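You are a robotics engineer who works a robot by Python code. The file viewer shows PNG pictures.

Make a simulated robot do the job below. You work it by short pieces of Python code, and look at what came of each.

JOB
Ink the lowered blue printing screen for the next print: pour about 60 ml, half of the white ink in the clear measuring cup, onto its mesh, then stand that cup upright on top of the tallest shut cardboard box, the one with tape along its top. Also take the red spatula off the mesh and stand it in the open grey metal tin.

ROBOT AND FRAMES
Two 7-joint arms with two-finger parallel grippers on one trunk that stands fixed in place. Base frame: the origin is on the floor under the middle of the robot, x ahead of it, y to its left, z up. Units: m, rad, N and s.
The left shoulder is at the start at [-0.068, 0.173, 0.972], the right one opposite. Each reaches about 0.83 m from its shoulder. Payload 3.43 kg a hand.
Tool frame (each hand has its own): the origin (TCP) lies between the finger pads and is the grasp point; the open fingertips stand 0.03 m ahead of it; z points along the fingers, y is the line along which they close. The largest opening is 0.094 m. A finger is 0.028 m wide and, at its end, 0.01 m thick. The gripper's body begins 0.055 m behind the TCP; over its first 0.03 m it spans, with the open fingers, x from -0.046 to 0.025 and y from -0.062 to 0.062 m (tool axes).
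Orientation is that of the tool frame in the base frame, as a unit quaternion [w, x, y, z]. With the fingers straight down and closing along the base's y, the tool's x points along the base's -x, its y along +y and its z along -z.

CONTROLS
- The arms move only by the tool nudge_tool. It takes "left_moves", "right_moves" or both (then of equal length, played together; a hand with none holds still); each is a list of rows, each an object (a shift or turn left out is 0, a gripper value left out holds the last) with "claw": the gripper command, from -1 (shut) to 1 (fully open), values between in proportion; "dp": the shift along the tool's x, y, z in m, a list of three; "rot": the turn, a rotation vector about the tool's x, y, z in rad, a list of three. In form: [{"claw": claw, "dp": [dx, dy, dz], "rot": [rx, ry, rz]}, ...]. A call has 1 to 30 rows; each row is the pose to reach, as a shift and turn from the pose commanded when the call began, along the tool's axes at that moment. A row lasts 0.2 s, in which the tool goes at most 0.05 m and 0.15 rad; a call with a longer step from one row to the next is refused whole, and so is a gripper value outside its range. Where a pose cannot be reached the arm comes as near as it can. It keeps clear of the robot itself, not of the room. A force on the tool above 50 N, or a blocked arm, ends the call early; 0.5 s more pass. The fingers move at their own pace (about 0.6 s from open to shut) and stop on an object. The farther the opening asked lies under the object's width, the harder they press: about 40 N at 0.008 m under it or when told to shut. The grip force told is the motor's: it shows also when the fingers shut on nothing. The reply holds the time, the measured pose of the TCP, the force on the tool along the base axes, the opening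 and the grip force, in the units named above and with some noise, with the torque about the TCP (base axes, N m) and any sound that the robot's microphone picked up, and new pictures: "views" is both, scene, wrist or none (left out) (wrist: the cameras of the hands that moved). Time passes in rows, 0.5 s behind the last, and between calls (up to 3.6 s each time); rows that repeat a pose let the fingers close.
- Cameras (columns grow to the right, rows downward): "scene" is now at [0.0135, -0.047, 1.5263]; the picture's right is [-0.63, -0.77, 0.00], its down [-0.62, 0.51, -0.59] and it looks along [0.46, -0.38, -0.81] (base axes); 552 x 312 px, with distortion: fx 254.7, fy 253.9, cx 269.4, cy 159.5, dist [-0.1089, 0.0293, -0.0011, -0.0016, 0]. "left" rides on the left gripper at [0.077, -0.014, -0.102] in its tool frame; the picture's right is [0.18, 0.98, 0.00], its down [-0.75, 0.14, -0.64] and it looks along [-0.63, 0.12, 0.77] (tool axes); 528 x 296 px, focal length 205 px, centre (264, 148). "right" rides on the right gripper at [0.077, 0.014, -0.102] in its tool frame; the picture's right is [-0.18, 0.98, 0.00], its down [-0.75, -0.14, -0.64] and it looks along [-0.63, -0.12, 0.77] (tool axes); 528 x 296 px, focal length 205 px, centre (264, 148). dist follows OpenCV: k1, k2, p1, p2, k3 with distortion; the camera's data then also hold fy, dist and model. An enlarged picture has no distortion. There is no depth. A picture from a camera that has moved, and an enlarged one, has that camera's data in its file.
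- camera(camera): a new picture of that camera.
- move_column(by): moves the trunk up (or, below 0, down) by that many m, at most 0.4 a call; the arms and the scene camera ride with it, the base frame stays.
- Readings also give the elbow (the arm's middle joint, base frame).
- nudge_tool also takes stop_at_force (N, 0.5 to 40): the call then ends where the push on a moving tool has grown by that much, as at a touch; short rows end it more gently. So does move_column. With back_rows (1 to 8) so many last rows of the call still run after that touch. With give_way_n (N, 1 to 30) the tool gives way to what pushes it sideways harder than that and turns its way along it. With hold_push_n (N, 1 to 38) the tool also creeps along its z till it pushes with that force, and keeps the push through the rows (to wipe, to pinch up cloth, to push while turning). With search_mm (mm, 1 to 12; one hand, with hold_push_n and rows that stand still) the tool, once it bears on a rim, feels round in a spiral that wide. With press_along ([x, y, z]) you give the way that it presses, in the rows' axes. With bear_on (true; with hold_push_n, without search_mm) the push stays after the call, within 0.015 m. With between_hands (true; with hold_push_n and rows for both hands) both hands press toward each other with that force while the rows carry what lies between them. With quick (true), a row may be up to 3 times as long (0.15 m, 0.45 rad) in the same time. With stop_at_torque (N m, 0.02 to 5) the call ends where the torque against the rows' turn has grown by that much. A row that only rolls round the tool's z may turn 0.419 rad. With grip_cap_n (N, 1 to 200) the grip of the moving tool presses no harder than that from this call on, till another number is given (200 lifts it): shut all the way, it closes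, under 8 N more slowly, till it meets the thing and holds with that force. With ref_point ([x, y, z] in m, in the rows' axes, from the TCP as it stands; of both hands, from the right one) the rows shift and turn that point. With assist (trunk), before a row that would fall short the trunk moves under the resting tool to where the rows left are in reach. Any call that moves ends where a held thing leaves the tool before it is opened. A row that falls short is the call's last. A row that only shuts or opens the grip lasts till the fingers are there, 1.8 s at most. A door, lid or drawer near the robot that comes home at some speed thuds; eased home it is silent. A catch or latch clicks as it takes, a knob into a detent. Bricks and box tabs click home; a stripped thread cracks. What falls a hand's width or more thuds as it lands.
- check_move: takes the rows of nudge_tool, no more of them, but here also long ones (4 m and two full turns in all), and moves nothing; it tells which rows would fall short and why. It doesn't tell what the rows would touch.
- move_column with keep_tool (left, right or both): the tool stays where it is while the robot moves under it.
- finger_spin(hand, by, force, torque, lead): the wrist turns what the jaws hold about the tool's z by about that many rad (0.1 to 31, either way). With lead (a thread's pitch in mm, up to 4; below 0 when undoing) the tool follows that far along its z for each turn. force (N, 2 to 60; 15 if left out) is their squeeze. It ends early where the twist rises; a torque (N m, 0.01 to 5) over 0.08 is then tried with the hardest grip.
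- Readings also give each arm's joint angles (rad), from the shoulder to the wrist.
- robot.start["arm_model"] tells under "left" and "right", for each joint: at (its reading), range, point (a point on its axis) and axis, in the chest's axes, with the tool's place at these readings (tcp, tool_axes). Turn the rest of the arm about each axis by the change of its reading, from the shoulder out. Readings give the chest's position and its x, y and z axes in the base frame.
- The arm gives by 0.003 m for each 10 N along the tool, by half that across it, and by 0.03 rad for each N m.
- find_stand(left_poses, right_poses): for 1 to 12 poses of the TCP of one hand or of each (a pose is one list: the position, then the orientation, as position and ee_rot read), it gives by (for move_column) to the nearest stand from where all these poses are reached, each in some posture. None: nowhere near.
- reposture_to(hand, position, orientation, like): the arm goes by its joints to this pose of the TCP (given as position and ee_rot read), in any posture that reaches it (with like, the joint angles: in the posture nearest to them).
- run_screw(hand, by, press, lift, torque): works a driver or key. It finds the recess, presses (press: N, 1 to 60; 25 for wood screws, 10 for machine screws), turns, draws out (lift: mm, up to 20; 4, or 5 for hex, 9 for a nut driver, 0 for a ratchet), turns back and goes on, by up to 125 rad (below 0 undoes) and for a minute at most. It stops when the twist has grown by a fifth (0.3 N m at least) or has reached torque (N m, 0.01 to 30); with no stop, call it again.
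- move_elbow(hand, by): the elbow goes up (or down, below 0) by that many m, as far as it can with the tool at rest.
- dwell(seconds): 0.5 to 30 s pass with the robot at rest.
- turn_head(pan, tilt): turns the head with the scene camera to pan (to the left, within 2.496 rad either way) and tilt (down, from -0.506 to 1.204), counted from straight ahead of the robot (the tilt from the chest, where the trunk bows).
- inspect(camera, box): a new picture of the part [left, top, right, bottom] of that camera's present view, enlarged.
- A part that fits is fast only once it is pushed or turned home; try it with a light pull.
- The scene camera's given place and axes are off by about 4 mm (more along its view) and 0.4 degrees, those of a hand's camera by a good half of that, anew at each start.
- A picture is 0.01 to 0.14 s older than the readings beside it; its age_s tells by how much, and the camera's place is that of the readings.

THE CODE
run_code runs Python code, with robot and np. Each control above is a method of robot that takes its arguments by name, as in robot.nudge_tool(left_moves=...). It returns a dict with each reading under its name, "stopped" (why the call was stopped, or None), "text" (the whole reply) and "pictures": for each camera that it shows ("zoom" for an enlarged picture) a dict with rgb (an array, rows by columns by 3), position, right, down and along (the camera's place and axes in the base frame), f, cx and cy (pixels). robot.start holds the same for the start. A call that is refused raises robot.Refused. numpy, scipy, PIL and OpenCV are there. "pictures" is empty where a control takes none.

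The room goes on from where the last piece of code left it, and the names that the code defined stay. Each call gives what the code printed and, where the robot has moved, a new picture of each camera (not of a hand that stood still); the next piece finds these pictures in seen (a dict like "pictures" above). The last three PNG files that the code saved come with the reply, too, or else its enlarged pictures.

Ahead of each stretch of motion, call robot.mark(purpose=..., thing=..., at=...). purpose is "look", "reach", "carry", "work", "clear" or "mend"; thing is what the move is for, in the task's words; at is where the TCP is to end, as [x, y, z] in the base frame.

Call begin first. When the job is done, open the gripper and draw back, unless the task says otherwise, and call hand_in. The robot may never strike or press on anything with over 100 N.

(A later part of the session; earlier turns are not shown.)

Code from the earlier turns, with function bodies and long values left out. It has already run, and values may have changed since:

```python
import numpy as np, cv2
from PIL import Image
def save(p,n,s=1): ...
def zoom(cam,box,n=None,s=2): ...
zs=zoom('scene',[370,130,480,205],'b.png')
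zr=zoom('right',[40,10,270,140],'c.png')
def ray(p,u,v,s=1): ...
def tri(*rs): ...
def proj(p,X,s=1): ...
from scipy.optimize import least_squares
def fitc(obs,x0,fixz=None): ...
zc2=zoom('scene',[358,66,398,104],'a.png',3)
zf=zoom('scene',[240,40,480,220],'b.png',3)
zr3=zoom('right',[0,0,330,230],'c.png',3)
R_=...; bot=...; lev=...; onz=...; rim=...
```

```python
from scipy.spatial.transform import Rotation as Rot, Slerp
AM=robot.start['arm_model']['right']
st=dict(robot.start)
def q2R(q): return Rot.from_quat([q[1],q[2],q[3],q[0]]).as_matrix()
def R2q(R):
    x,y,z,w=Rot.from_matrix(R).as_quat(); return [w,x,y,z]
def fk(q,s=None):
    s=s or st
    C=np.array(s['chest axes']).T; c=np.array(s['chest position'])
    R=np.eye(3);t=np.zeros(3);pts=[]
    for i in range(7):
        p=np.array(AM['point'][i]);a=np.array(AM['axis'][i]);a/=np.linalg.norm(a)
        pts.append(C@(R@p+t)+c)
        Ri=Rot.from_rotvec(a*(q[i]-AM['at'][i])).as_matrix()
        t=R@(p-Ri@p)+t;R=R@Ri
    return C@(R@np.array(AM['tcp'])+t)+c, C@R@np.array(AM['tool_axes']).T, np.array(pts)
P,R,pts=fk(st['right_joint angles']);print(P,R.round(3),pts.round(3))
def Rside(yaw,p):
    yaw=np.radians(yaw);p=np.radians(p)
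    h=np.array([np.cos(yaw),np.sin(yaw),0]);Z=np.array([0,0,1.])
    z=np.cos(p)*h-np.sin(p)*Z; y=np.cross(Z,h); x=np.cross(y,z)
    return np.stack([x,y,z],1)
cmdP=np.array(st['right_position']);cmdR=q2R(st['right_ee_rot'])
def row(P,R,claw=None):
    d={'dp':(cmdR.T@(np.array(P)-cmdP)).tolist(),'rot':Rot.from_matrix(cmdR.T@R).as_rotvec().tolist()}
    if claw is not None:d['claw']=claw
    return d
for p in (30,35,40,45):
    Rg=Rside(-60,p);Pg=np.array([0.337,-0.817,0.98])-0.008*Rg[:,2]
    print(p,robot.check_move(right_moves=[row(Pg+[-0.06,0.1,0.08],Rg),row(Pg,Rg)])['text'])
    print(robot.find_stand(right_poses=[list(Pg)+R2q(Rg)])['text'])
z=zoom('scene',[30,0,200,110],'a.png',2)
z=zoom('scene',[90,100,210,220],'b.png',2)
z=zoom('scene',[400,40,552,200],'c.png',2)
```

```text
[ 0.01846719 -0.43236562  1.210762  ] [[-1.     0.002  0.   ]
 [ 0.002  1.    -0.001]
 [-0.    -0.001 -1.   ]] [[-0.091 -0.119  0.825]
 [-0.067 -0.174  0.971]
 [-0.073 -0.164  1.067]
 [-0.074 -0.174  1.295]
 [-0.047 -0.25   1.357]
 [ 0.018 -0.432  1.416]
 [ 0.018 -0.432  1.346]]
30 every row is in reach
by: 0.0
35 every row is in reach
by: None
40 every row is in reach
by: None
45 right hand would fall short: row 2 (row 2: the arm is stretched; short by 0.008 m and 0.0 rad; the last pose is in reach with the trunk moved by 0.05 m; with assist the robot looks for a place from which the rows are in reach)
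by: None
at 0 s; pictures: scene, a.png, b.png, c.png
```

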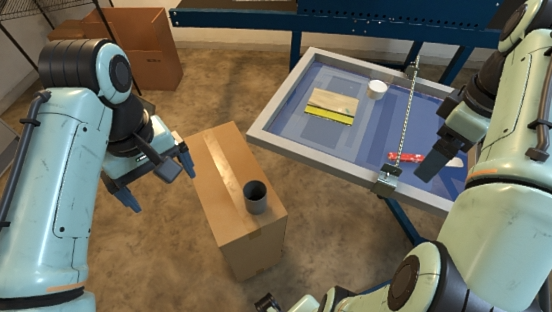

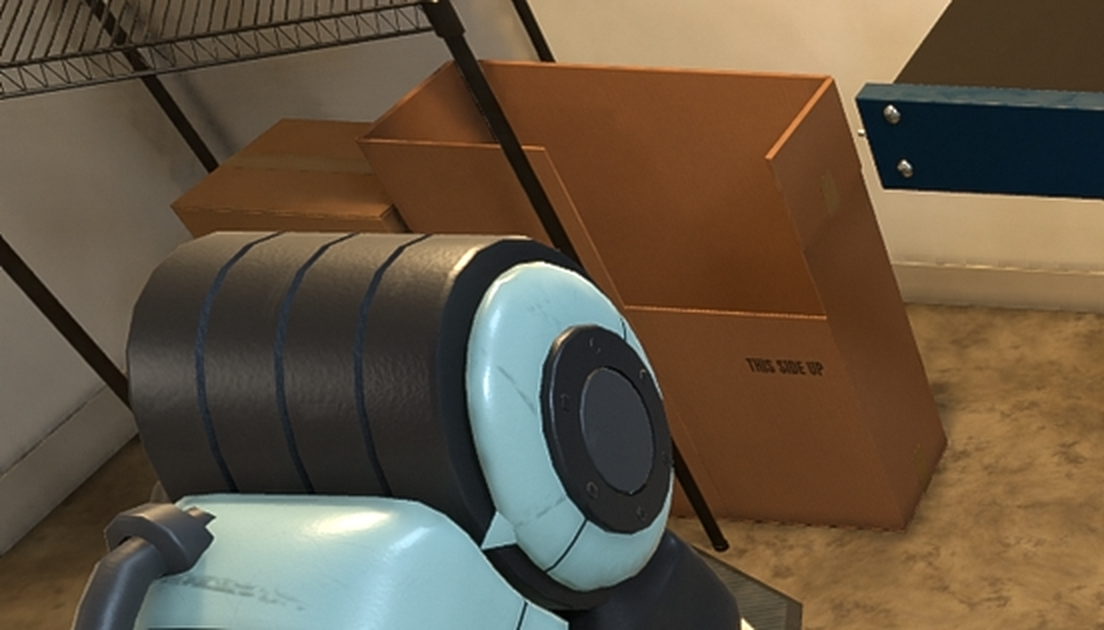

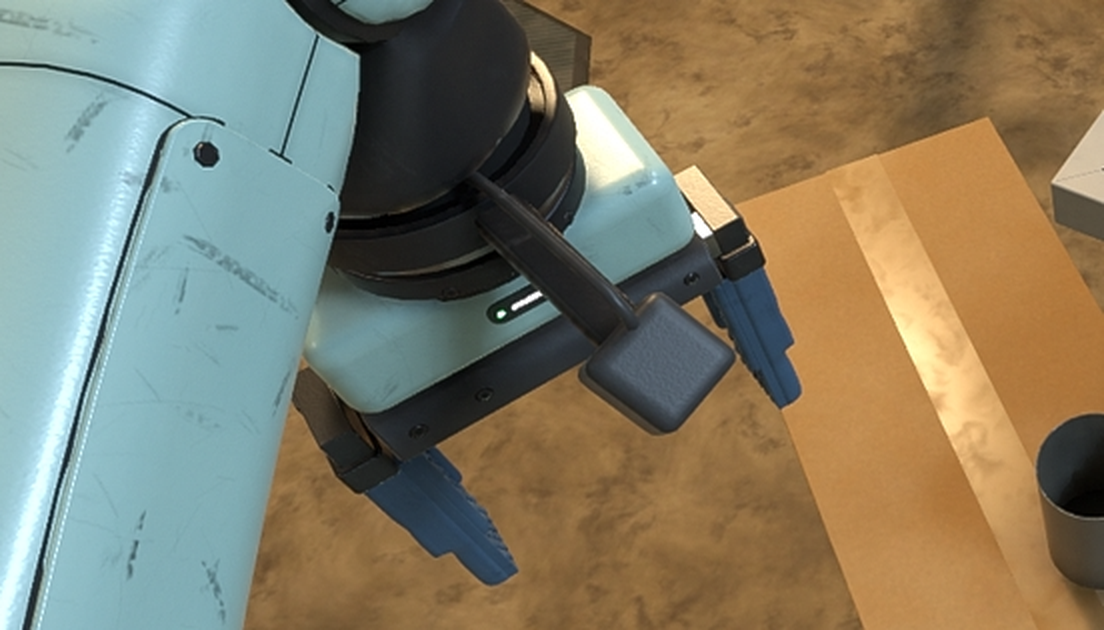

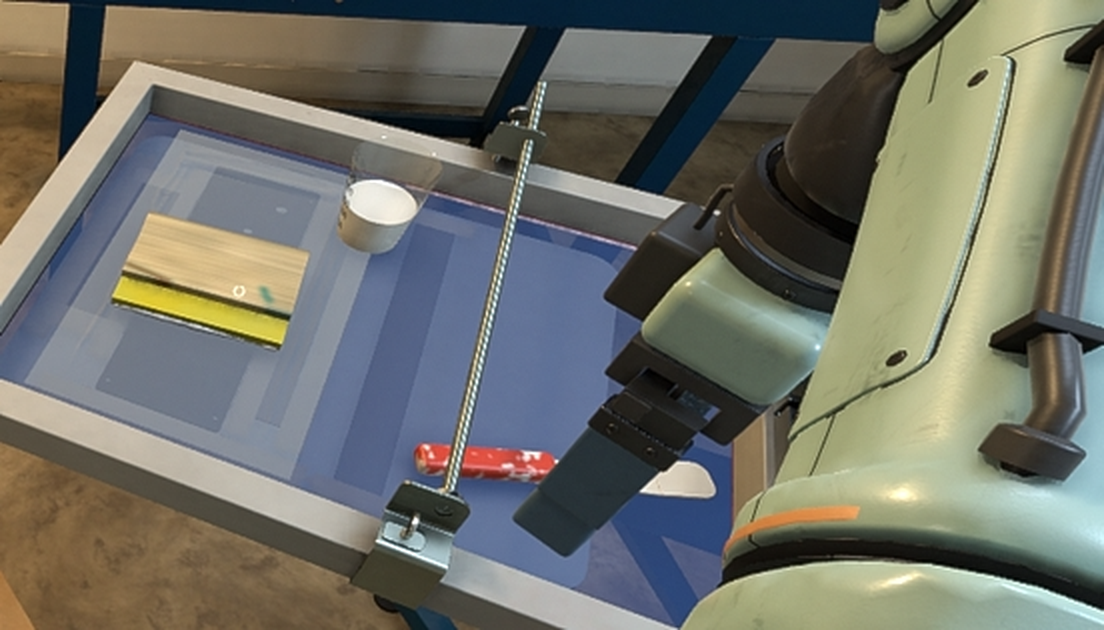

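```python
from scipy.interpolate import CubicSpline, PchipInterpolator
from scipy.spatial.transform import RotationSpline
Z=np.array([0,0,1.])
def boxpts(lo,hi,step=0.007):
    g=[np.linspace(a,b,max(2,int(np.ceil((b-a)/step))+1)) for a,b in zip(lo,hi)]
    G=np.stack(np.meshgrid(*g),-1).reshape(-1,3)
    m=np.any(np.isclose(G,lo)|np.isclose(G,hi),1);return G[m]
def campts(sg=1):
    A=np.array([[-0.18*sg,0.98,0],[-0.75,-0.14*sg,-0.64],[-0.63,-0.12*sg,0.77]])
    return boxpts([-.02,-.02,-.024],[.02,.02,0.002])@A+[0.077,0.014*sg,-0.102]
def cyl(r,z0,z1):
    return np.array([[r*np.cos(a),r*np.sin(a),z] for a in np.linspace(0,6.283,36) for z in np.arange(z0,z1,0.008)])
def hand(w):
    f=np.vstack([boxpts([-.014,w/2,0.008],[.014,w/2+.012,.03]),boxpts([-.016,w/2,-.055],[.016,w/2+.019,.008])])
    return dict(fing=np.vstack([f,f*[1,-1,1]]),body=np.vstack([boxpts([-.025,-.062,-.125],[.025,.062,-.055]),boxpts([-.048,-.03,-.125],[-.025,.03,-.075])]),cam=campts(),wrist=cyl(0.048,-.25,-.12))
ZM=0.928
U=np.array([0.912,0.41,0]);U/=np.linalg.norm(U);V=np.array([U[1],-U[0],0])
def sdbox(X,o,ax,lo,hi):
    L=(X-o)@np.array(ax).T;c=(np.array(lo)+hi)/2;h=(np.array(hi)-lo)/2
    q=np.abs(L-c)-h;return np.linalg.norm(np.maximum(q,0),axis=1)+np.minimum(q.max(1),0)
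def sdseg(X,a,b,r):
    a=np.array(a);b=np.array(b);t=np.clip((X-a)@(b-a)/((b-a)@(b-a)),0,1);return np.linalg.norm(X-a-t[:,None]*(b-a),axis=1)-r
def sdcyl(X,c,r,z0,z1):
    q=np.stack([np.hypot(X[:,0]-c[0],X[:,1]-c[1])-r,np.abs(X[:,2]-(z0+z1)/2)-(z1-z0)/2],1);return np.linalg.norm(np.maximum(q,0),axis=1)+np.minimum(q.max(1),0)
O=np.array([0.444,-0.313,0]);AX=[U,V,Z]
for n,p in dict(rodn=(0.085,-0.528,0),rodf=(0.283,-0.97,0),sq=(0.283,-0.61,0),sq3=(0.48,-0.638,0),sq4=(0.342,-0.717,0),cl1=(0.049,-0.488,0),cl2=(0.095,-0.467,0),far=(0.673,-0.808,0),cup=(0.337,-0.817,0),hend=(0.131,-0.6,0),tip=(-0.04,-0.775,0)).items(): print(n,((np.array(p)-O)@np.array(AX).T).round(3))
BU=np.array([0.979,-0.204,0]);BV=np.array([-0.204,-0.979,0]);BO=np.array([0.3137,-0.080,0]);ZB=0.685
TIN=np.array([0.351,-0.264,0.8155])
OB=dict(mesh=lambda X:sdbox(X,O,AX,[-.70,0,ZM-.005],[0,.55,ZM]),
 fnear=lambda X:sdbox(X,O,AX,[-.70,0,ZM],[0,.04,.975]),ffar=lambda X:sdbox(X,O,AX,[-.70,.505,ZM],[0,.55,.975]),ffront=lambda X:sdbox(X,O,AX,[-.04,0,ZM],[0,.55,.975]),fback=lambda X:sdbox(X,O,AX,[-.8,0,ZM],[-.65,.55,1.0]),
 rod=lambda X:sdseg(X,[0.081,-0.52,1.008],[0.336,-1.087,0.997],0.005),
 clamp=lambda X:sdbox(X,O,AX,[-.435,-.005,.925],[-.378,.045,1.025]),
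 sq=lambda X:sdbox(X,O,AX,[-.27,.2,ZM],[-.1,.33,.957]),
 tin=lambda X:sdcyl(X,TIN,0.039,ZB,TIN[2]),box=lambda X:sdbox(X,BO,[BU,BV,Z],[0,0,0],[.55,.262,ZB]))
def clear(poses,w,extra=None,thr=0.04):
    H=hand(w)
    if extra:H.update(extra)
    out={}
    for i,(P,R) in enumerate(poses):
        for k,X in H.items():
            W=X@R.T+P
            for o,f in OB.items():
                d=f(W).min()
                if d<thr and d<out.get((k,o),(9,))[0]: out[(k,o)]=(round(float(d),3),i)
    return out
def path(wps,v=0.035,w=0.11,n=None,start=None,ease=0.25):
    wps=[start or (cmdP,cmdR)]+list(wps)
    Ps=np.array([p for p,_ in wps]);Rs=Rot.from_matrix(np.array([r for _,r in wps]))
    seg=np.maximum(np.linalg.norm(np.diff(Ps,axis=0),axis=1)/v,(Rs[:-1].inv()*Rs[1:]).magnitude()/w)
    T=np.r_[0,np.cumsum(seg)]
    n=n or max(2,int(np.ceil(T[-1]/(1-ease))))
    t=np.linspace(0,1,1001);vel=np.minimum(1,np.minimum(t,1-t)/ease);vel=0.5-0.5*np.cos(np.pi*vel);s=np.cumsum(vel);s/=s[-1]
    S=np.interp(np.arange(1,n+1)/n,t,s)*T[-1]
    fP=PchipInterpolator(T,Ps)
    rv=(Rs[len(Rs)//2].inv()*Rs).as_rotvec();fR=PchipInterpolator(T,rv)
    return [(fP(x),(Rs[len(Rs)//2]*Rot.from_rotvec(fR(x))).as_matrix()) for x in S]
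def steps(poses):
    a=[(cmdP,cmdR)]+list(poses)
    return len(poses),round(max(np.linalg.norm(p[0]-q[0]) for p,q in zip(a,a[1:])),4),round(max(Rot.from_matrix(p[1].T@q[1]).magnitude() for p,q in zip(a,a[1:])),3)
def chk(poses):
    print(steps(poses),robot.check_move(right_moves=[row(*p) for p in poses])['text'])
def go(poses,claw=None,**kw):
    global cmdP,cmdR,st
    cl=claw if isinstance(claw,(list,tuple,np.ndarray)) else [claw]*len(poses)
    r=robot.nudge_tool(right_moves=[row(p[0],p[1],None if c is None else float(c)) for p,c in zip(poses,cl)],**kw)
    st.update({k:v for k,v in r.items()})
    mP=np.array(r['right_position']);mR=q2R(r['right_ee_rot'])
    if r['stopped']: cmdP,cmdR=mP,mR
    else: cmdP,cmdR=np.array(poses[-1][0]),poses[-1][1]
    print('\n'.join(l for l in r['text'].split('\n') if not l.startswith('left')))
    print('err',(mP-poses[-1][0]).round(4),Rot.from_matrix(mR@poses[-1][1].T).as_rotvec().round(4))
    return r
Rg=Rside(-61,35);CUP=np.array([0.336,-0.814,ZM])
Pg=CUP+0.042*Z-0.015*Rg[:,2]
Ppre=Pg-0.11*Rg[:,2]
p1=path([(np.array([0.17,-0.585,1.14]),Rside(-42,55)),(Ppre,Rg)],v=0.04,w=0.12)
print(clear(p1,0.094));chk(p1)
print(clear([(Pg,Rg)],0.094))
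# check the hand model on the picture
z=zoom('scene',[90,100,210,220]);im=np.array(Image.fromarray(z['rgb']).resize((1104,630),Image.LANCZOS))
H=hand(0.094);H['cam']=campts(-1)
for k in ('cam','fing'):
    for u,v in proj(z,H[k]@q2R(st['left_ee_rot']).T+st['left_position'],2): cv2.circle(im,(int(u),int(v)),1,(255,0,0),-1)
save(im,'a.png')
```

```text
rodn [-0.416  0.049  0.   ]
rodf [-0.416  0.533  0.   ]
sq [-0.269  0.205  0.   ]
sq3 [-0.1    0.311  0.   ]
sq4 [-0.259  0.327  0.   ]
cl1 [-0.432 -0.002  0.   ]
cl2 [-0.381 -0.003  0.   ]
far [0.006 0.545 0.   ]
cup [-0.304  0.416  0.   ]
hend [-0.403  0.133  0.   ]
tip [-0.631  0.223  0.   ]
{('fing', 'rod'): (0.038, 17)}
(18, np.float64(0.0398), 0.125) every row is in reach
{('fing', 'mesh'): (0.022, 0), ('fing', 'rod'): (0.036, 0), ('fing', 'sq'): (0.039, 0), ('body', 'rod'): (0.037, 0), ('body', 'sq'): (0.033, 0), ('cam', 'mesh'): (0.022, 0), ('cam', 'sq'): (0.008, 0)}
at 0 s; pictures: scene, a.png
```

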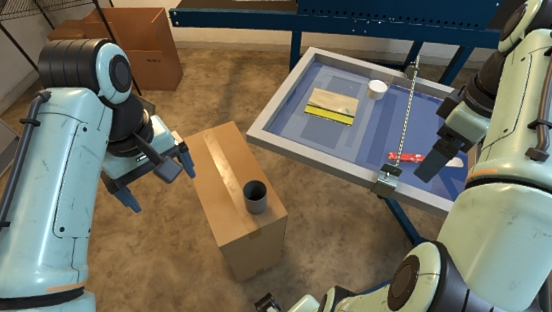

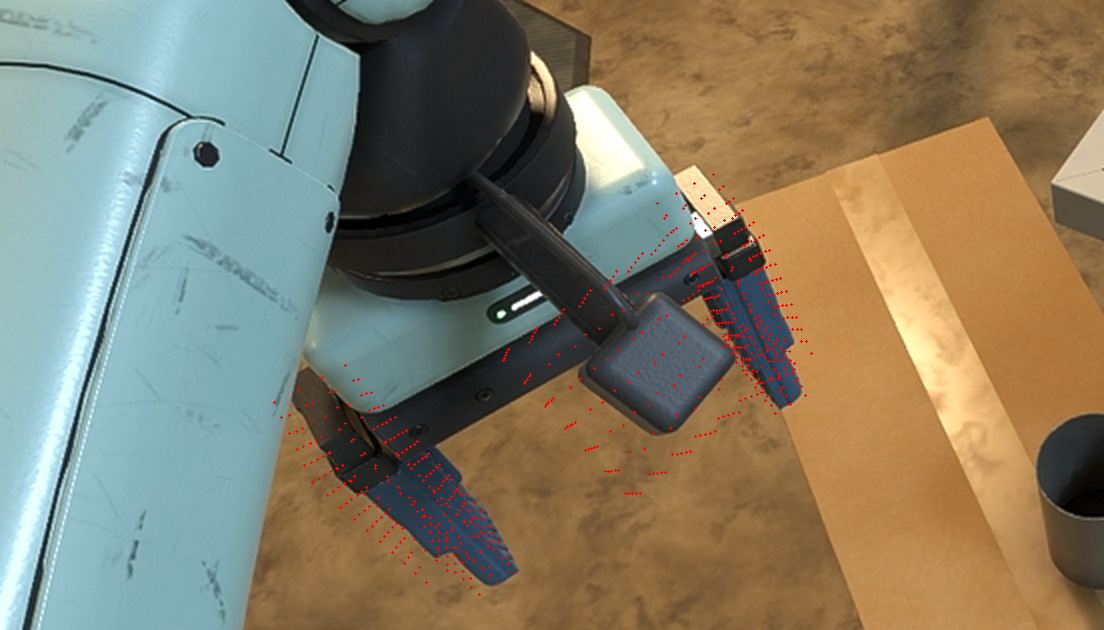

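```python
def campts(sg=1):
    A=np.array([[-0.18*sg,0.98,0],[-0.75,-0.14*sg,-0.64],[-0.63,-0.12*sg,0.77]])
    return boxpts([-.015,-.015,-.024],[.015,.015,0.0])@A+[0.077,0.014*sg,-0.102]
Rg=Rside(-60,35)
Pg=CUP+0.042*Z-0.015*Rg[:,2]
Ppre=Pg-0.10*Rg[:,2]
p1=path([(np.array([0.17,-0.585,1.14]),Rside(-38,57)),(Ppre,Rg)],v=0.04,w=0.12)
print(clear(p1,0.094),steps(p1))
robot.mark(purpose='reach',thing='clear measuring cup',at=Pg.tolist())
r=go(p1,claw=1,views='both')
W1=r['pictures']['right']
print(fk(st['right_joint angles'])[2].round(3))
c=proj(W1,CUP+0.045*Z)[0];print(c)
zw1=zoom('right',[int(c[0]-80),int(c[1]-60),int(c[0]+80),int(c[1]+60)],'a.png',3)
```

```text
{('fing', 'rod'): (0.035, 16)} (17, np.float64(0.0406), 0.126)
clock: 4.0
right_position: [0.2893, -0.7335, 1.0357]
right_ee_rot: [0.396, 0.445, 0.77, -0.229]
right_force: [-0.9, 0.2, 0.7]
right_moment: [-0.06, 0.01, -0.01]
right_width: 0.094
right_gripper_force: 0.1
right_joint angles: [0.937, 0.199, 0.028, 1.342, -0.44, 0.291, 0.408]
right_elbow: [0.0334, -0.3503, 1.2229]
right joints allow a turn about the tool's z of: [3.665, -3.84]
trunk travel left (down, up): [-0.251, 0.085]
chest position: [-0.0968, -0.0002, 0.976]
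chest axes: [[0.9866, 0.0, -0.1629], [0.0, 1.0, 0.0], [0.1629, 0.0, 0.9866]]
head pan, tilt: [-0.688, 0.939]
err [ 0.0004 -0.0011 -0.0003] [ 0.0084  0.0051 -0.001 ]
[[-0.091 -0.119  0.825]
 [-0.067 -0.174  0.971]
 [-0.042 -0.221  1.052]
 [ 0.034 -0.354  1.221]
 [ 0.093 -0.437  1.222]
 [ 0.207 -0.589  1.154]
 [ 0.236 -0.638  1.113]]
[264.318049    76.13660114]
at 4 s; pictures: scene, right, a.png
```

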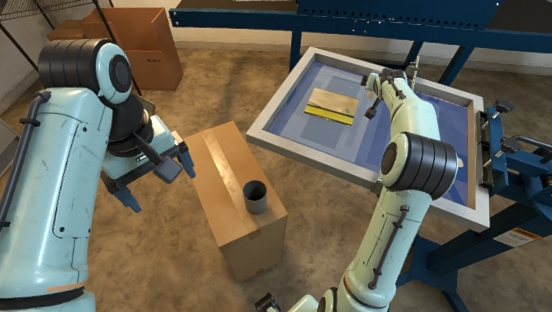

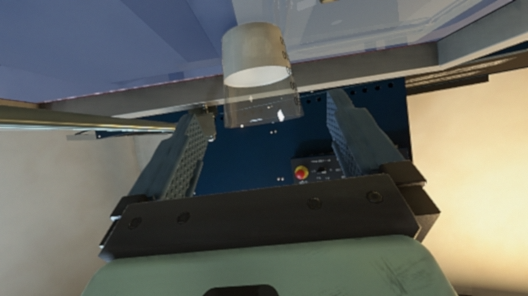

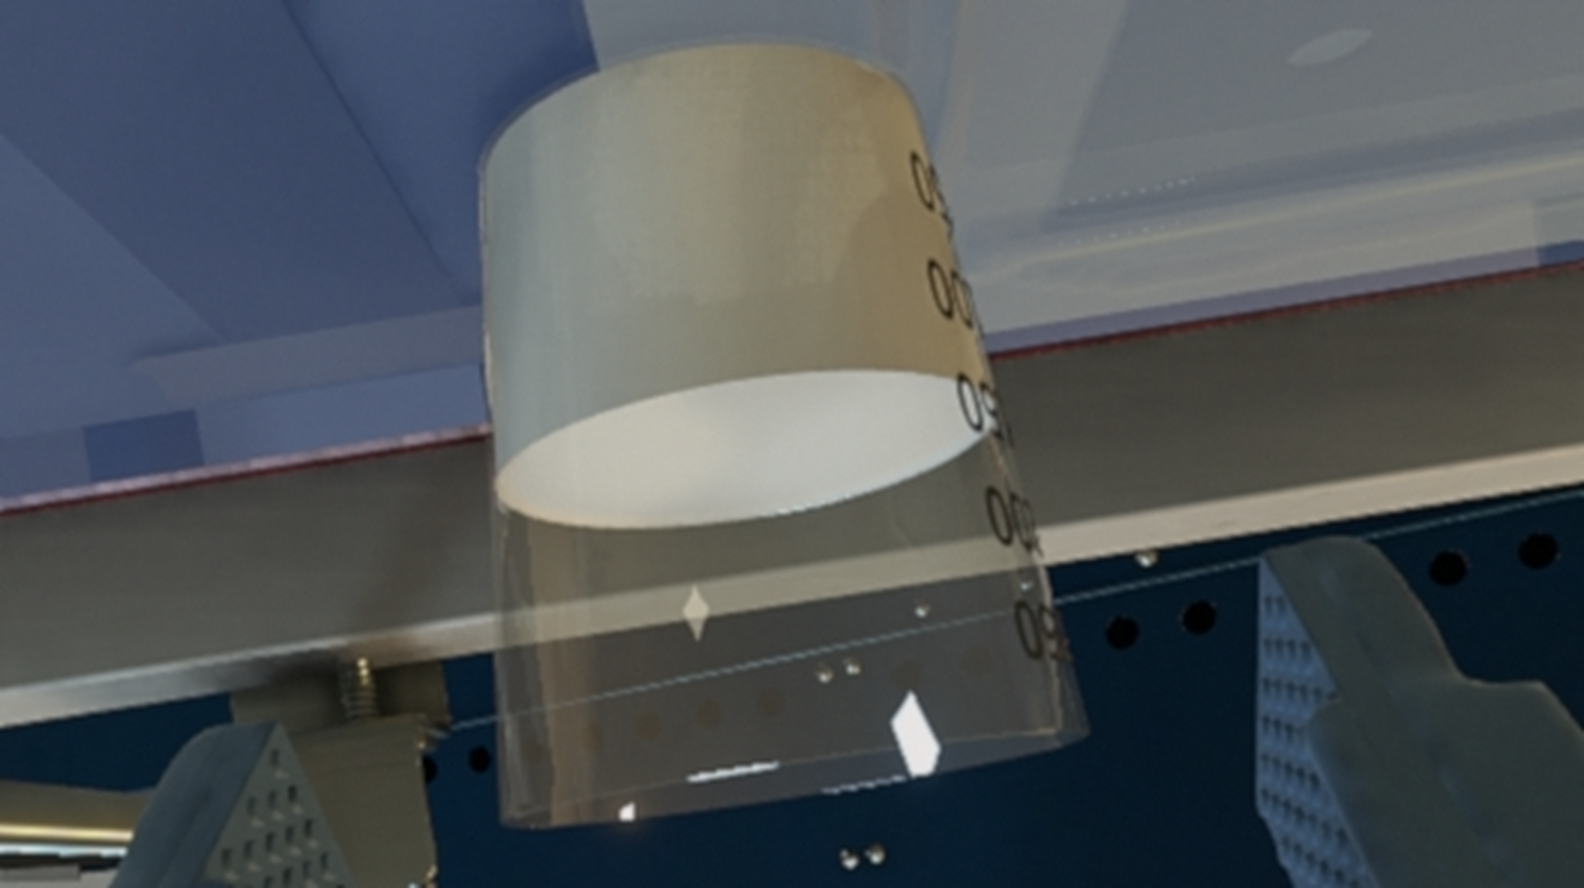

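```python
ang=np.linspace(0,2*np.pi,721)
def circ(c,r,R=np.eye(3)): return np.array(c)+r*(np.outer(np.cos(ang),R[:,0])+np.outer(np.sin(ang),R[:,1]))
def pdist(curve,pts):
    out=[]
    A=curve[:-1];B=curve[1:];AB=B-A
    for p in np.array(pts,float):
        t=np.clip(((p-A)*AB).sum(1)/np.maximum((AB*AB).sum(1),1e-12),0,1);D=p-A-t[:,None]*AB;d=np.linalg.norm(D,axis=1);i=d.argmin()
        out.append(d[i]*np.sign(AB[i,0]*D[i,1]-AB[i,1]*D[i,0]))
    return np.array(out)
rimw=[(500,822),(1089,733),(733,772),(865,785),(560,828),(700,813),(1000,758)]
levw=[(497,487),(560,435),(700,386),(850,369),(940,376),(650,528),(800,511),(900,480),(560,520),(975,438)]
botw=[(480,165),(520,108),(598,66),(680,43),(770,35),(850,46)]
def res(x):
    out=[]
    for L,L2,z,r in zip((rim,lev,bot),(rimw,levw,botw),x[2:5],x[5:8]):
        out+=list(pdist(proj(zc2,circ([x[0],x[1],z],r)+x[8:11],3),L)/3)
        out+=list(pdist(proj(zw1,circ([x[0],x[1],z],r),3),L2)/3)
    return out+list(x[8:11]/0.005)
r=least_squares(res,[0.336,-0.817,1.014,0.969,0.928,0.041,0.035,0.03,0,0,0],x_scale=0.01);print(r.x.round(4),np.abs(r.fun).max())
x=r.x;cupfit=x.copy()
print('H',x[2]-x[4],'lev',x[3]-x[4])
im=np.array(Image.fromarray(zw1['rgb']).resize((1584,888),Image.LANCZOS))
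for z,rr in zip(x[2:5],x[5:8]):
    for u,v in proj(zw1,circ([x[0],x[1],z],rr),3)[::8]: cv2.circle(im,(int(u),int(v)),1,(255,0,0),-1)
save(im,'a.png')
print('spot',tri(ray(zc2,166,557,3),ray(zw1,1330,47,3)))
print('bolt',tri(ray(zc2,1566,232,3),ray(zw1,358,660,3)))
zs2=zoom('scene',[330,50,440,140],'b.png',2)
zs3=zoom('scene',[400,70,552,250],'c.png',2)
```

```text
[ 3.2420e-01 -8.0550e-01  1.0214e+00  9.7730e-01  9.3740e-01  4.0300e-02
  3.4000e-02  2.9400e-02  6.6000e-03  3.0000e-03 -4.0000e-04] 1.839781945606079
H 0.08401046993851591 lev 0.03989820327773108
spot (array([ 0.4196, -0.7855,  0.9243]), array([0.0021, 0.0021]))
bolt (array([ 0.2944, -0.9502,  0.9754]), array([0.003, 0.003]))
at 4 s; pictures: a.png, b.png, c.png
```

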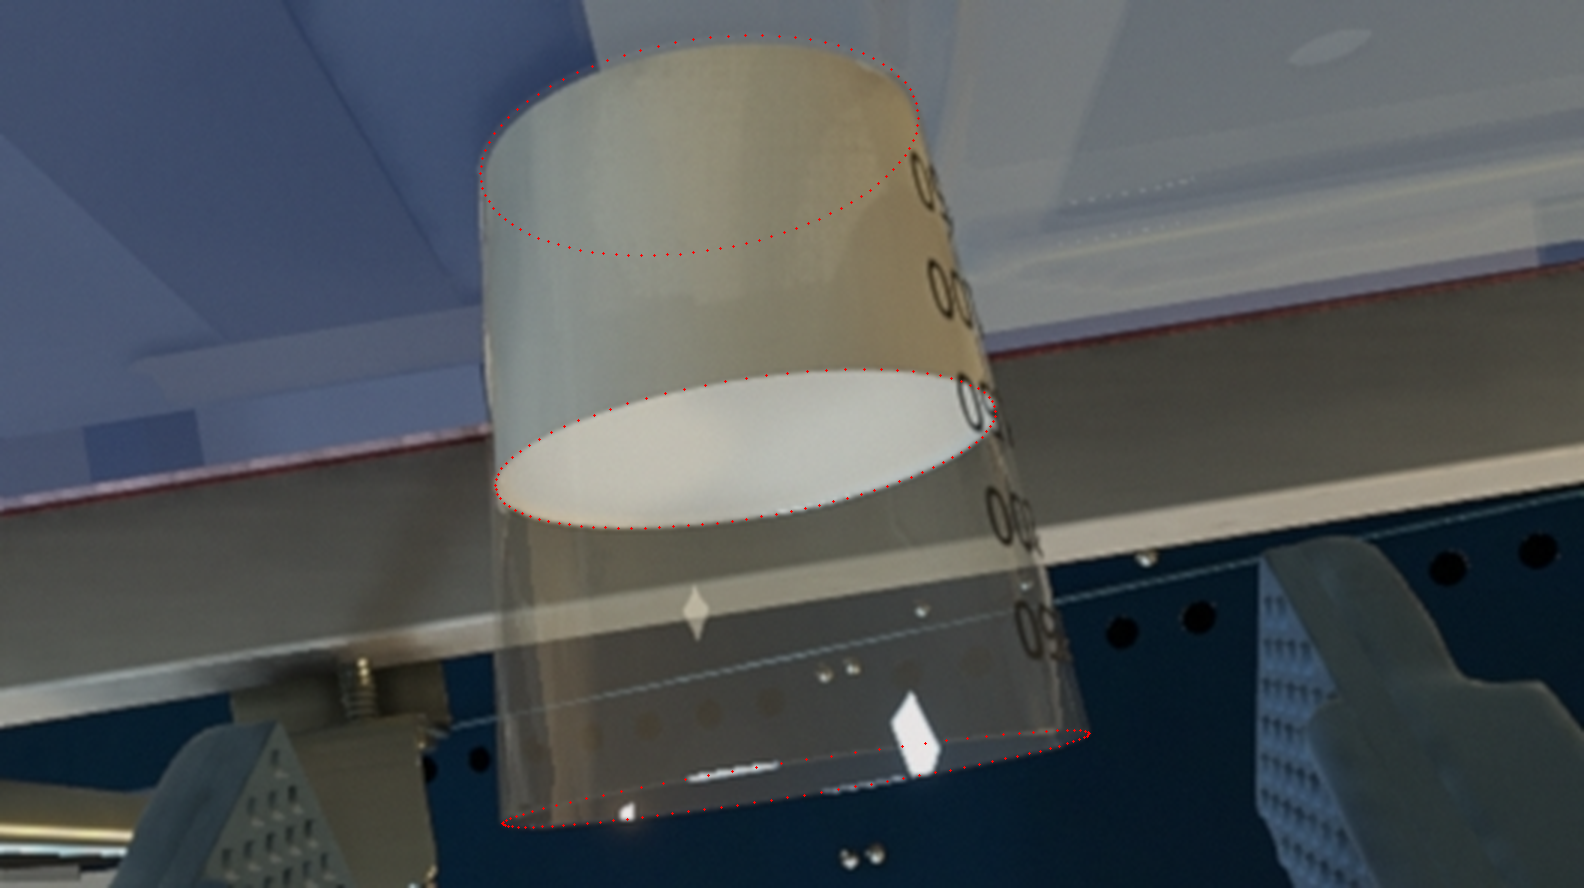

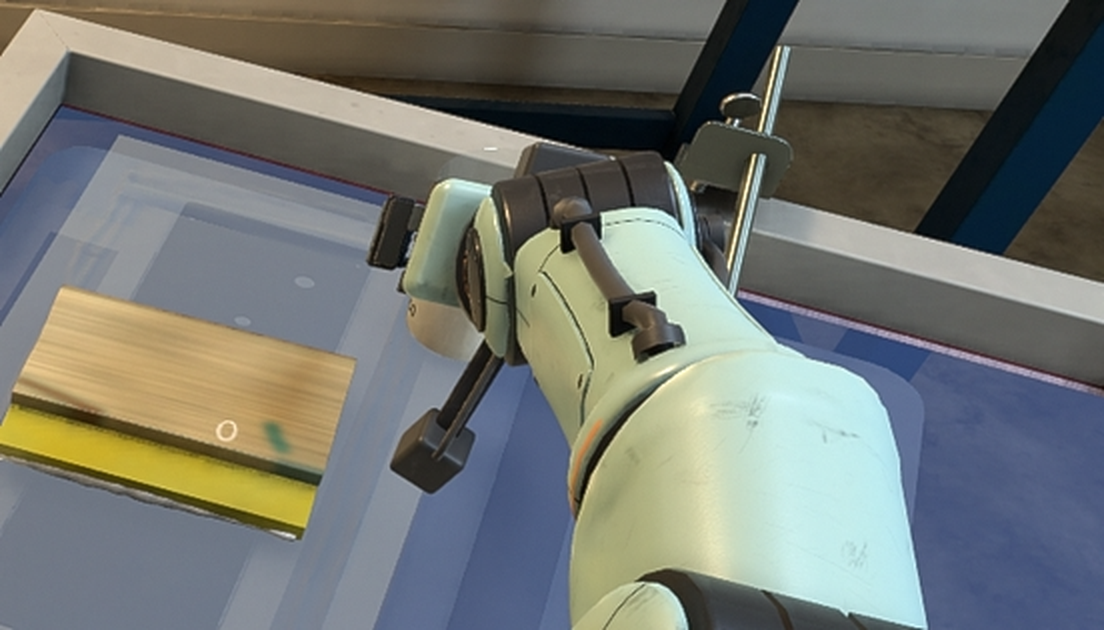

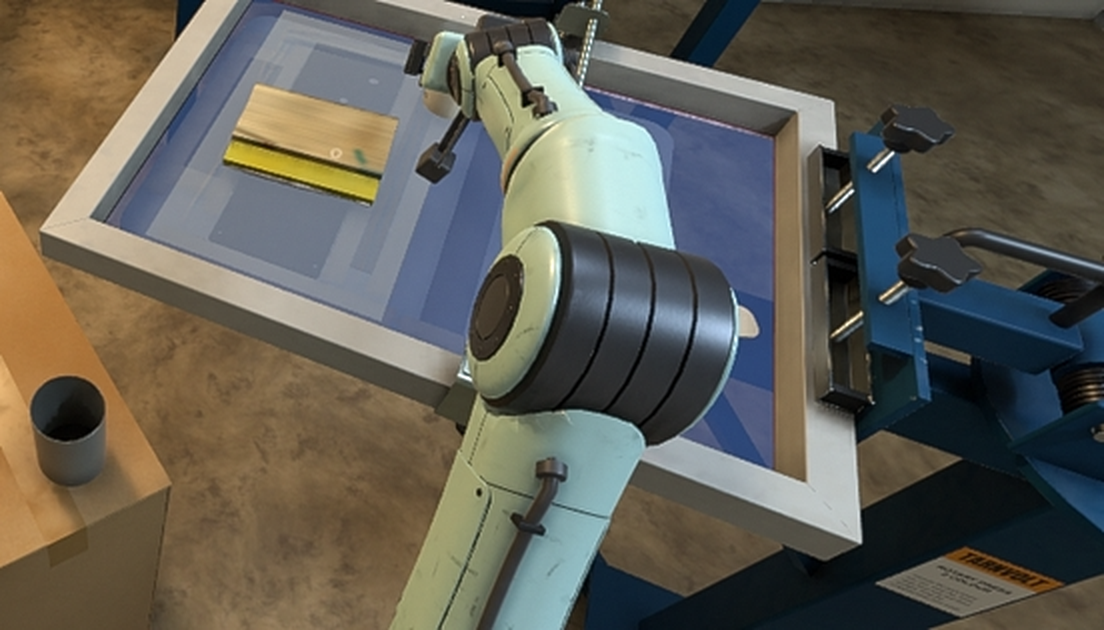

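```python
ZM=0.935
CUP=np.array([0.3248,-0.8065,0.9368])
Pg=CUP+0.042*Z-0.015*Rg[:,2]
p2=path([(Pg,Rg)],v=0.018)
cupob=lambda X:np.maximum(np.hypot(X[:,0]-CUP[0],X[:,1]-CUP[1])-(0.0294+0.13*np.clip(X[:,2]-CUP[2],0,0.084)),X[:,2]-CUP[2]-0.084)
OB['cup']=cupob
print(clear(p2,0.094));chk(p2)
del OB['cup']
robot.mark(purpose='reach',thing='clear measuring cup',at=Pg.tolist())
r=go(p2,claw=1,views='both')
W2=r['pictures']['right']
print(fk(st['right_joint angles'])[2].round(3))
zw2=zoom('right',[150,70,390,220],'a.png',3)
im=np.array(Image.fromarray(zw2['rgb']).resize((1584,888),Image.LANCZOS))
x=cupfit
for z,rr in zip(x[2:5],x[5:8]):
    for u,v in proj(zw2,circ([x[0],x[1],z],rr),3)[::8]: cv2.circle(im,(int(u),int(v)),1,(255,0,0),-1)
save(im,'a.png')
```

```text
{('fing', 'rod'): (0.028, 6), ('fing', 'cup'): (0.008, 3), ('body', 'rod'): (0.03, 6), ('fing', 'sq'): (0.039, 4), ('body', 'cup'): (0.01, 6), ('cam', 'sq'): (0.026, 6), ('fing', 'mesh'): (0.024, 6), ('cam', 'mesh'): (0.029, 6)}
(7, np.float64(0.0162), 0.0) every row is in reach
clock: 5.6
right_position: [0.3181, -0.7952, 0.9879]
right_ee_rot: [0.401, 0.444, 0.768, -0.23]
right_force: [-1.0, -0.4, 0.1]
right_moment: [-0.02, 0.0, -0.02]
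right_width: 0.094
right_gripper_force: 0.0
right_joint angles: [1.035, 0.487, 0.155, 0.988, -0.445, 0.353, 0.344]
right_elbow: [0.0602, -0.4111, 1.1521]
right joints allow a turn about the tool's z of: [3.491, -3.665]
trunk travel left (down, up): [-0.251, 0.085]
chest position: [-0.0969, -0.0002, 0.9755]
chest axes: [[0.9866, 0.0, -0.1632], [0.0, 1.0, 0.0], [0.1632, 0.0, 0.9866]]
head pan, tilt: [-0.688, 0.939]
err [-0.0006  0.0007  0.0005] [ 0.0007 -0.0029  0.0003]
[[-0.092 -0.119  0.824]
 [-0.067 -0.174  0.971]
 [-0.034 -0.24   1.033]
 [ 0.061 -0.41   1.152]
 [ 0.118 -0.494  1.159]
 [ 0.235 -0.65   1.104]
 [ 0.263 -0.7    1.064]]
at 6 s; pictures: scene, right, a.png
```

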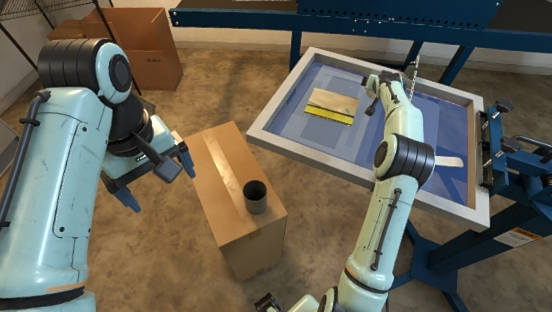

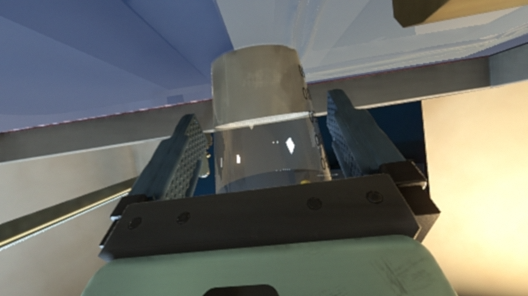

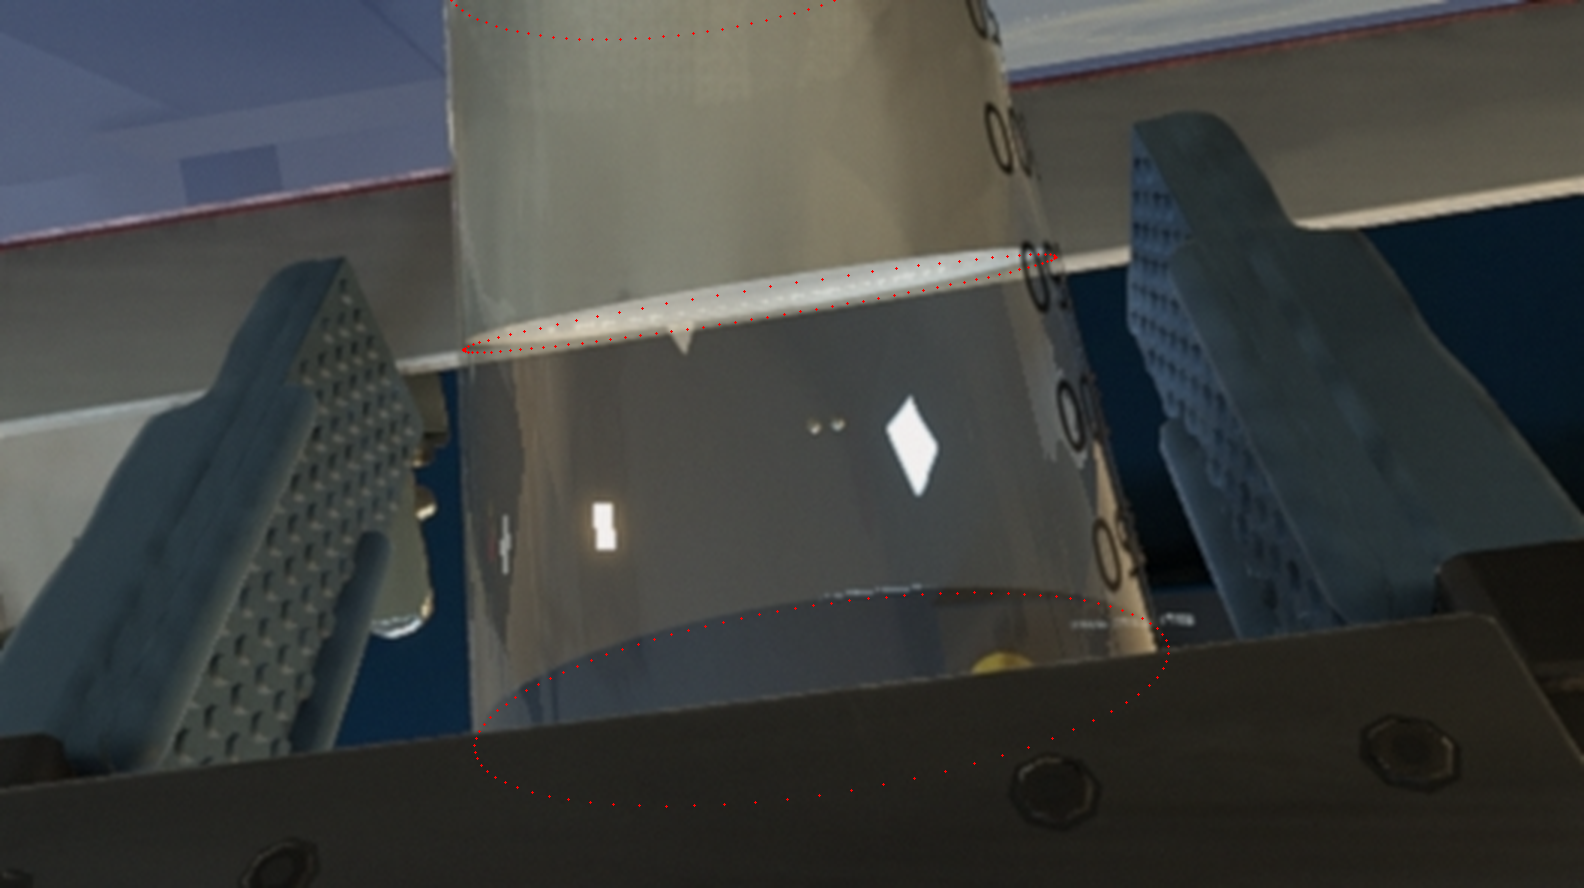

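```python
zw2b=zoom('right',[130,35,410,195],'a.png',3)
robot.mark(purpose='reach',thing='clear measuring cup',at=Pg.tolist())
r=go([(Pg,Rg)]*2,claw=-1,grip_cap_n=18,views='wrist')
zw3=zoom('right',[130,35,410,195],'b.png',3)
```

```text
clock: 7.6
right_position: [0.3186, -0.7952, 0.9882]
right_ee_rot: [0.401, 0.445, 0.767, -0.231]
right_force: [0.7, -0.7, 0.8]
right_mean force: [0.16, -0.29, 0.03]
right_moment: [0.01, -0.02, 0.0]
right_width: 0.0733
right_gripper_force: 15.5
right_joint angles: [1.035, 0.487, 0.155, 0.988, -0.443, 0.353, 0.344]
right_elbow: [0.0602, -0.4111, 1.1521]
right joints allow a turn about the tool's z of: [3.491, -3.665]
trunk travel left (down, up): [-0.251, 0.085]
chest position: [-0.0968, -0.0002, 0.9755]
chest axes: [[0.9866, 0.0, -0.1632], [0.0, 1.0, 0.0], [0.1632, 0.0, 0.9866]]
head pan, tilt: [-0.688, 0.939]
err [-0.0001  0.0007  0.0008] [-0.0005 -0.0032 -0.0029]
at 8 s; pictures: scene, right, a.png, b.png
```

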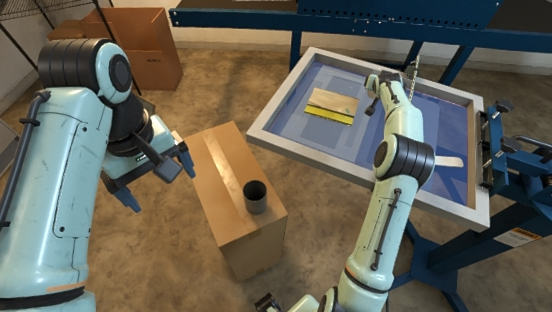

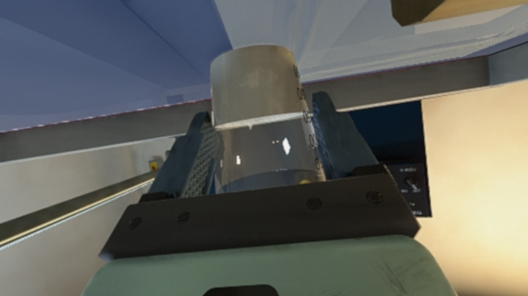

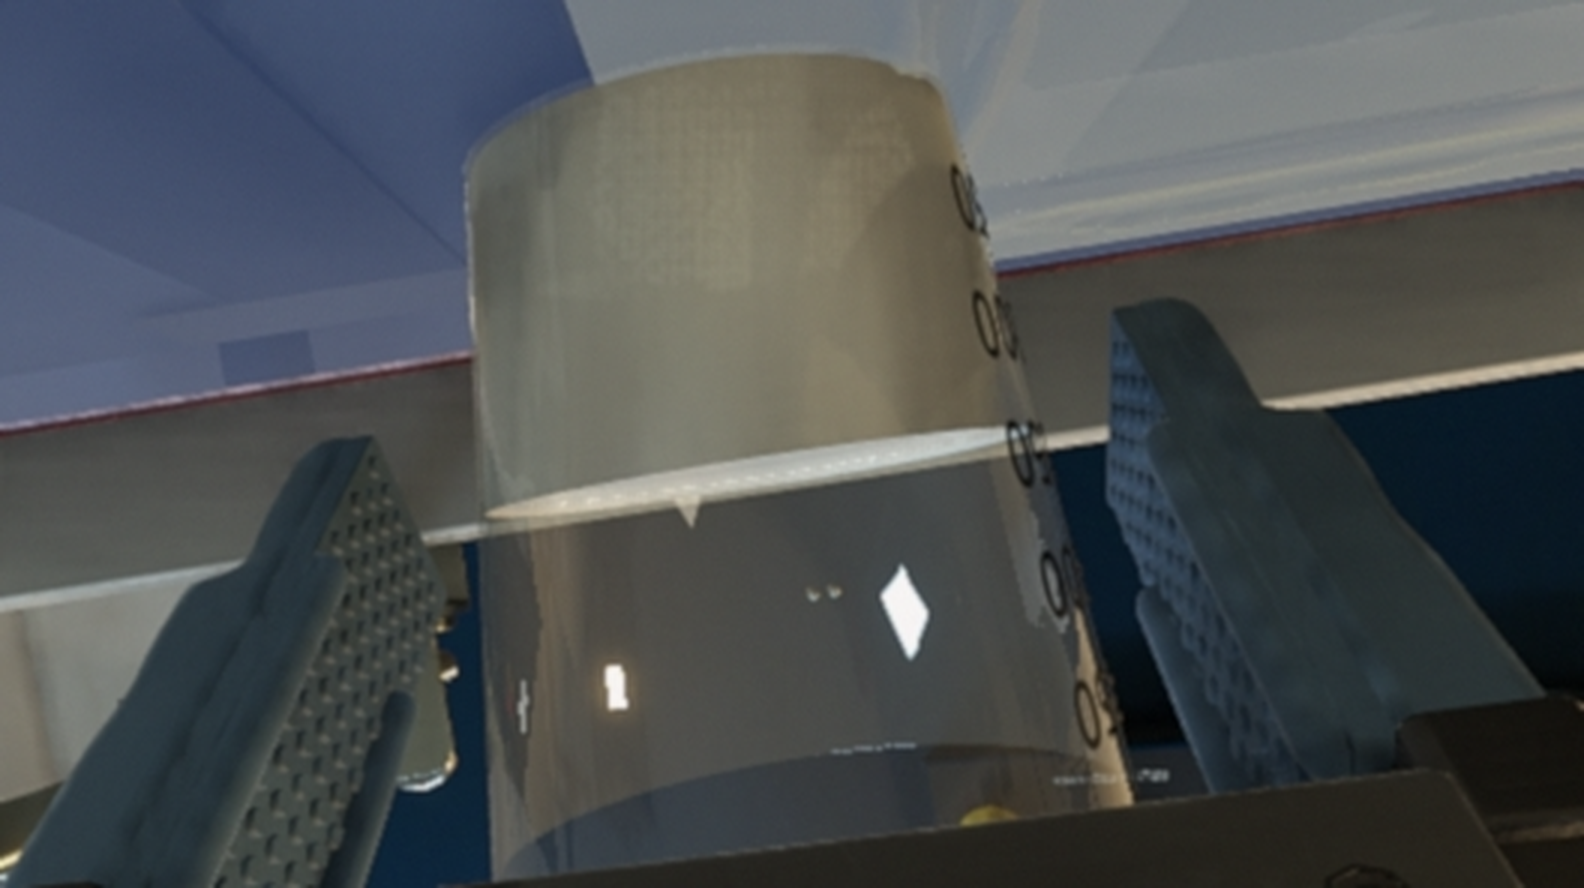

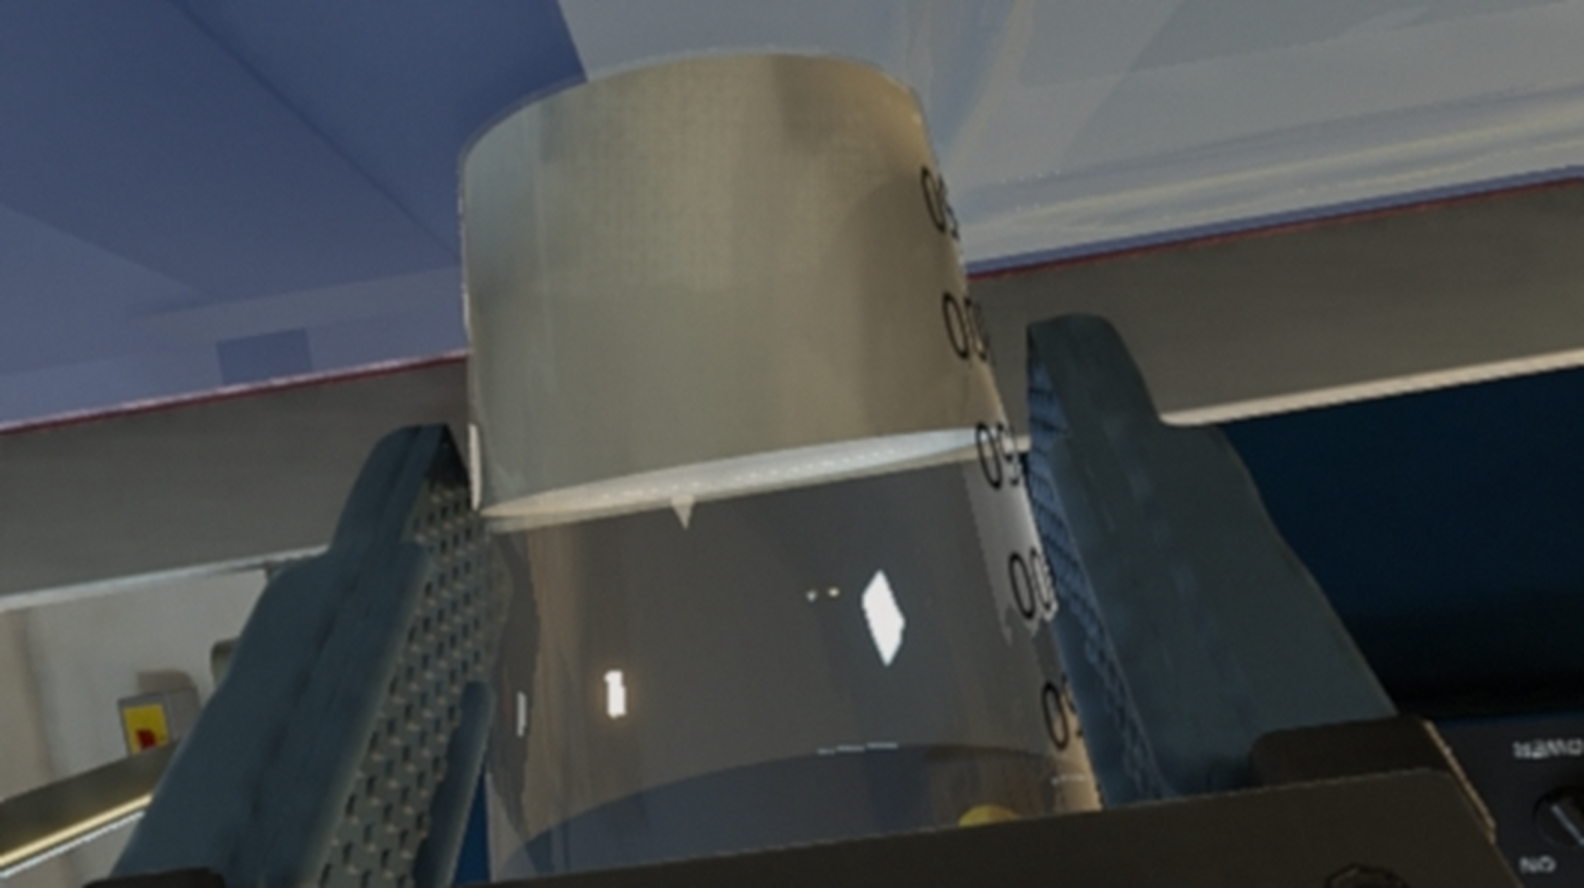

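```python
rim2=[(520,855),(600,812),(700,781),(833,752),(950,744),(1060,753)]
lev2=[(485,516),(560,490),(700,463),(850,440),(970,427),(700,498),(850,473),(1042,430)]
bot2=[(465,168),(500,122),(590,80),(700,54),(800,46)]
def res(x):
    out=[]
    for L,L2,L3,z,r in zip((rim,lev,bot),(rimw,levw,botw),(rim2,lev2,bot2),x[2:5],x[5:8]):
        out+=list(pdist(proj(zc2,circ([x[0],x[1],z],r)+x[8:11],3),L)/3)
        out+=list(pdist(proj(zw1,circ([x[0],x[1],z],r)+x[11:14],3),L2)/3)
        out+=list(pdist(proj(zw2b,circ([x[0],x[1],z],r),3),L3)/3)
    return out+list(x[8:11]/0.005)+list(x[11:14]/0.0007)
r=least_squares(res,list(cupfit)+[0,0,0],x_scale=0.01);print(r.x.round(4),np.abs(r.fun).max())
x=cupfit2=r.x
HC=x[2]-x[4];RR=x[5];RB=x[7];hl=x[3]-x[4];print(HC,RR,RB,hl,x[6])
# inner cone
t0=0.0015;ri0=RB-0.0004;ri1=RR-0.0006
def vol(theta,d):  # volume under the plane n.p<=d, n = up in cup frame (-sin,0,cos), cup base at 0
    zz=np.linspace(t0,HC,600);rr=ri0+(ri1-ri0)*(zz-t0)/(HC-t0)
    s=max(np.sin(theta),1e-6);u=np.clip((zz*np.cos(theta)-d)/s/rr,-1,1)
    return np.trapezoid(rr*rr*(np.arccos(u)-u*np.sqrt(1-u*u)),zz)*1e6
print('now',vol(0,hl))
def cap(deg):
    t=np.radians(deg);return vol(t,HC*np.cos(t)-ri1*np.sin(t))
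print({d:round(cap(d),1) for d in range(46,78,2)})
```

```text
[ 3.2510e-01 -8.0680e-01  1.0209e+00  9.7640e-01  9.3680e-01  4.0400e-02
  3.4300e-02  2.9900e-02  7.3000e-03  6.0000e-04 -2.3000e-03 -4.0000e-04
  3.0000e-04  5.0000e-04] 2.2811259666636277
0.08412020610530813 0.04044735656866616 0.029899946335461582 0.039605273842257316 0.034264520310699695
now 122.06015467378998
{46: np.float64(143.1), 48: np.float64(132.9), 50: np.float64(122.3), 52: np.float64(111.3), 54: np.float64(100.3), 56: np.float64(89.7), 58: np.float64(79.5), 60: np.float64(69.8), 62: np.float64(60.6), 64: np.float64(51.9), 66: np.float64(43.7), 68: np.float64(36.0), 70: np.float64(28.9), 72: np.float64(22.4), 74: np.float64(16.5), 76: np.float64(11.2)}
at 8 s; pictures: none, as the robot has not moved
```

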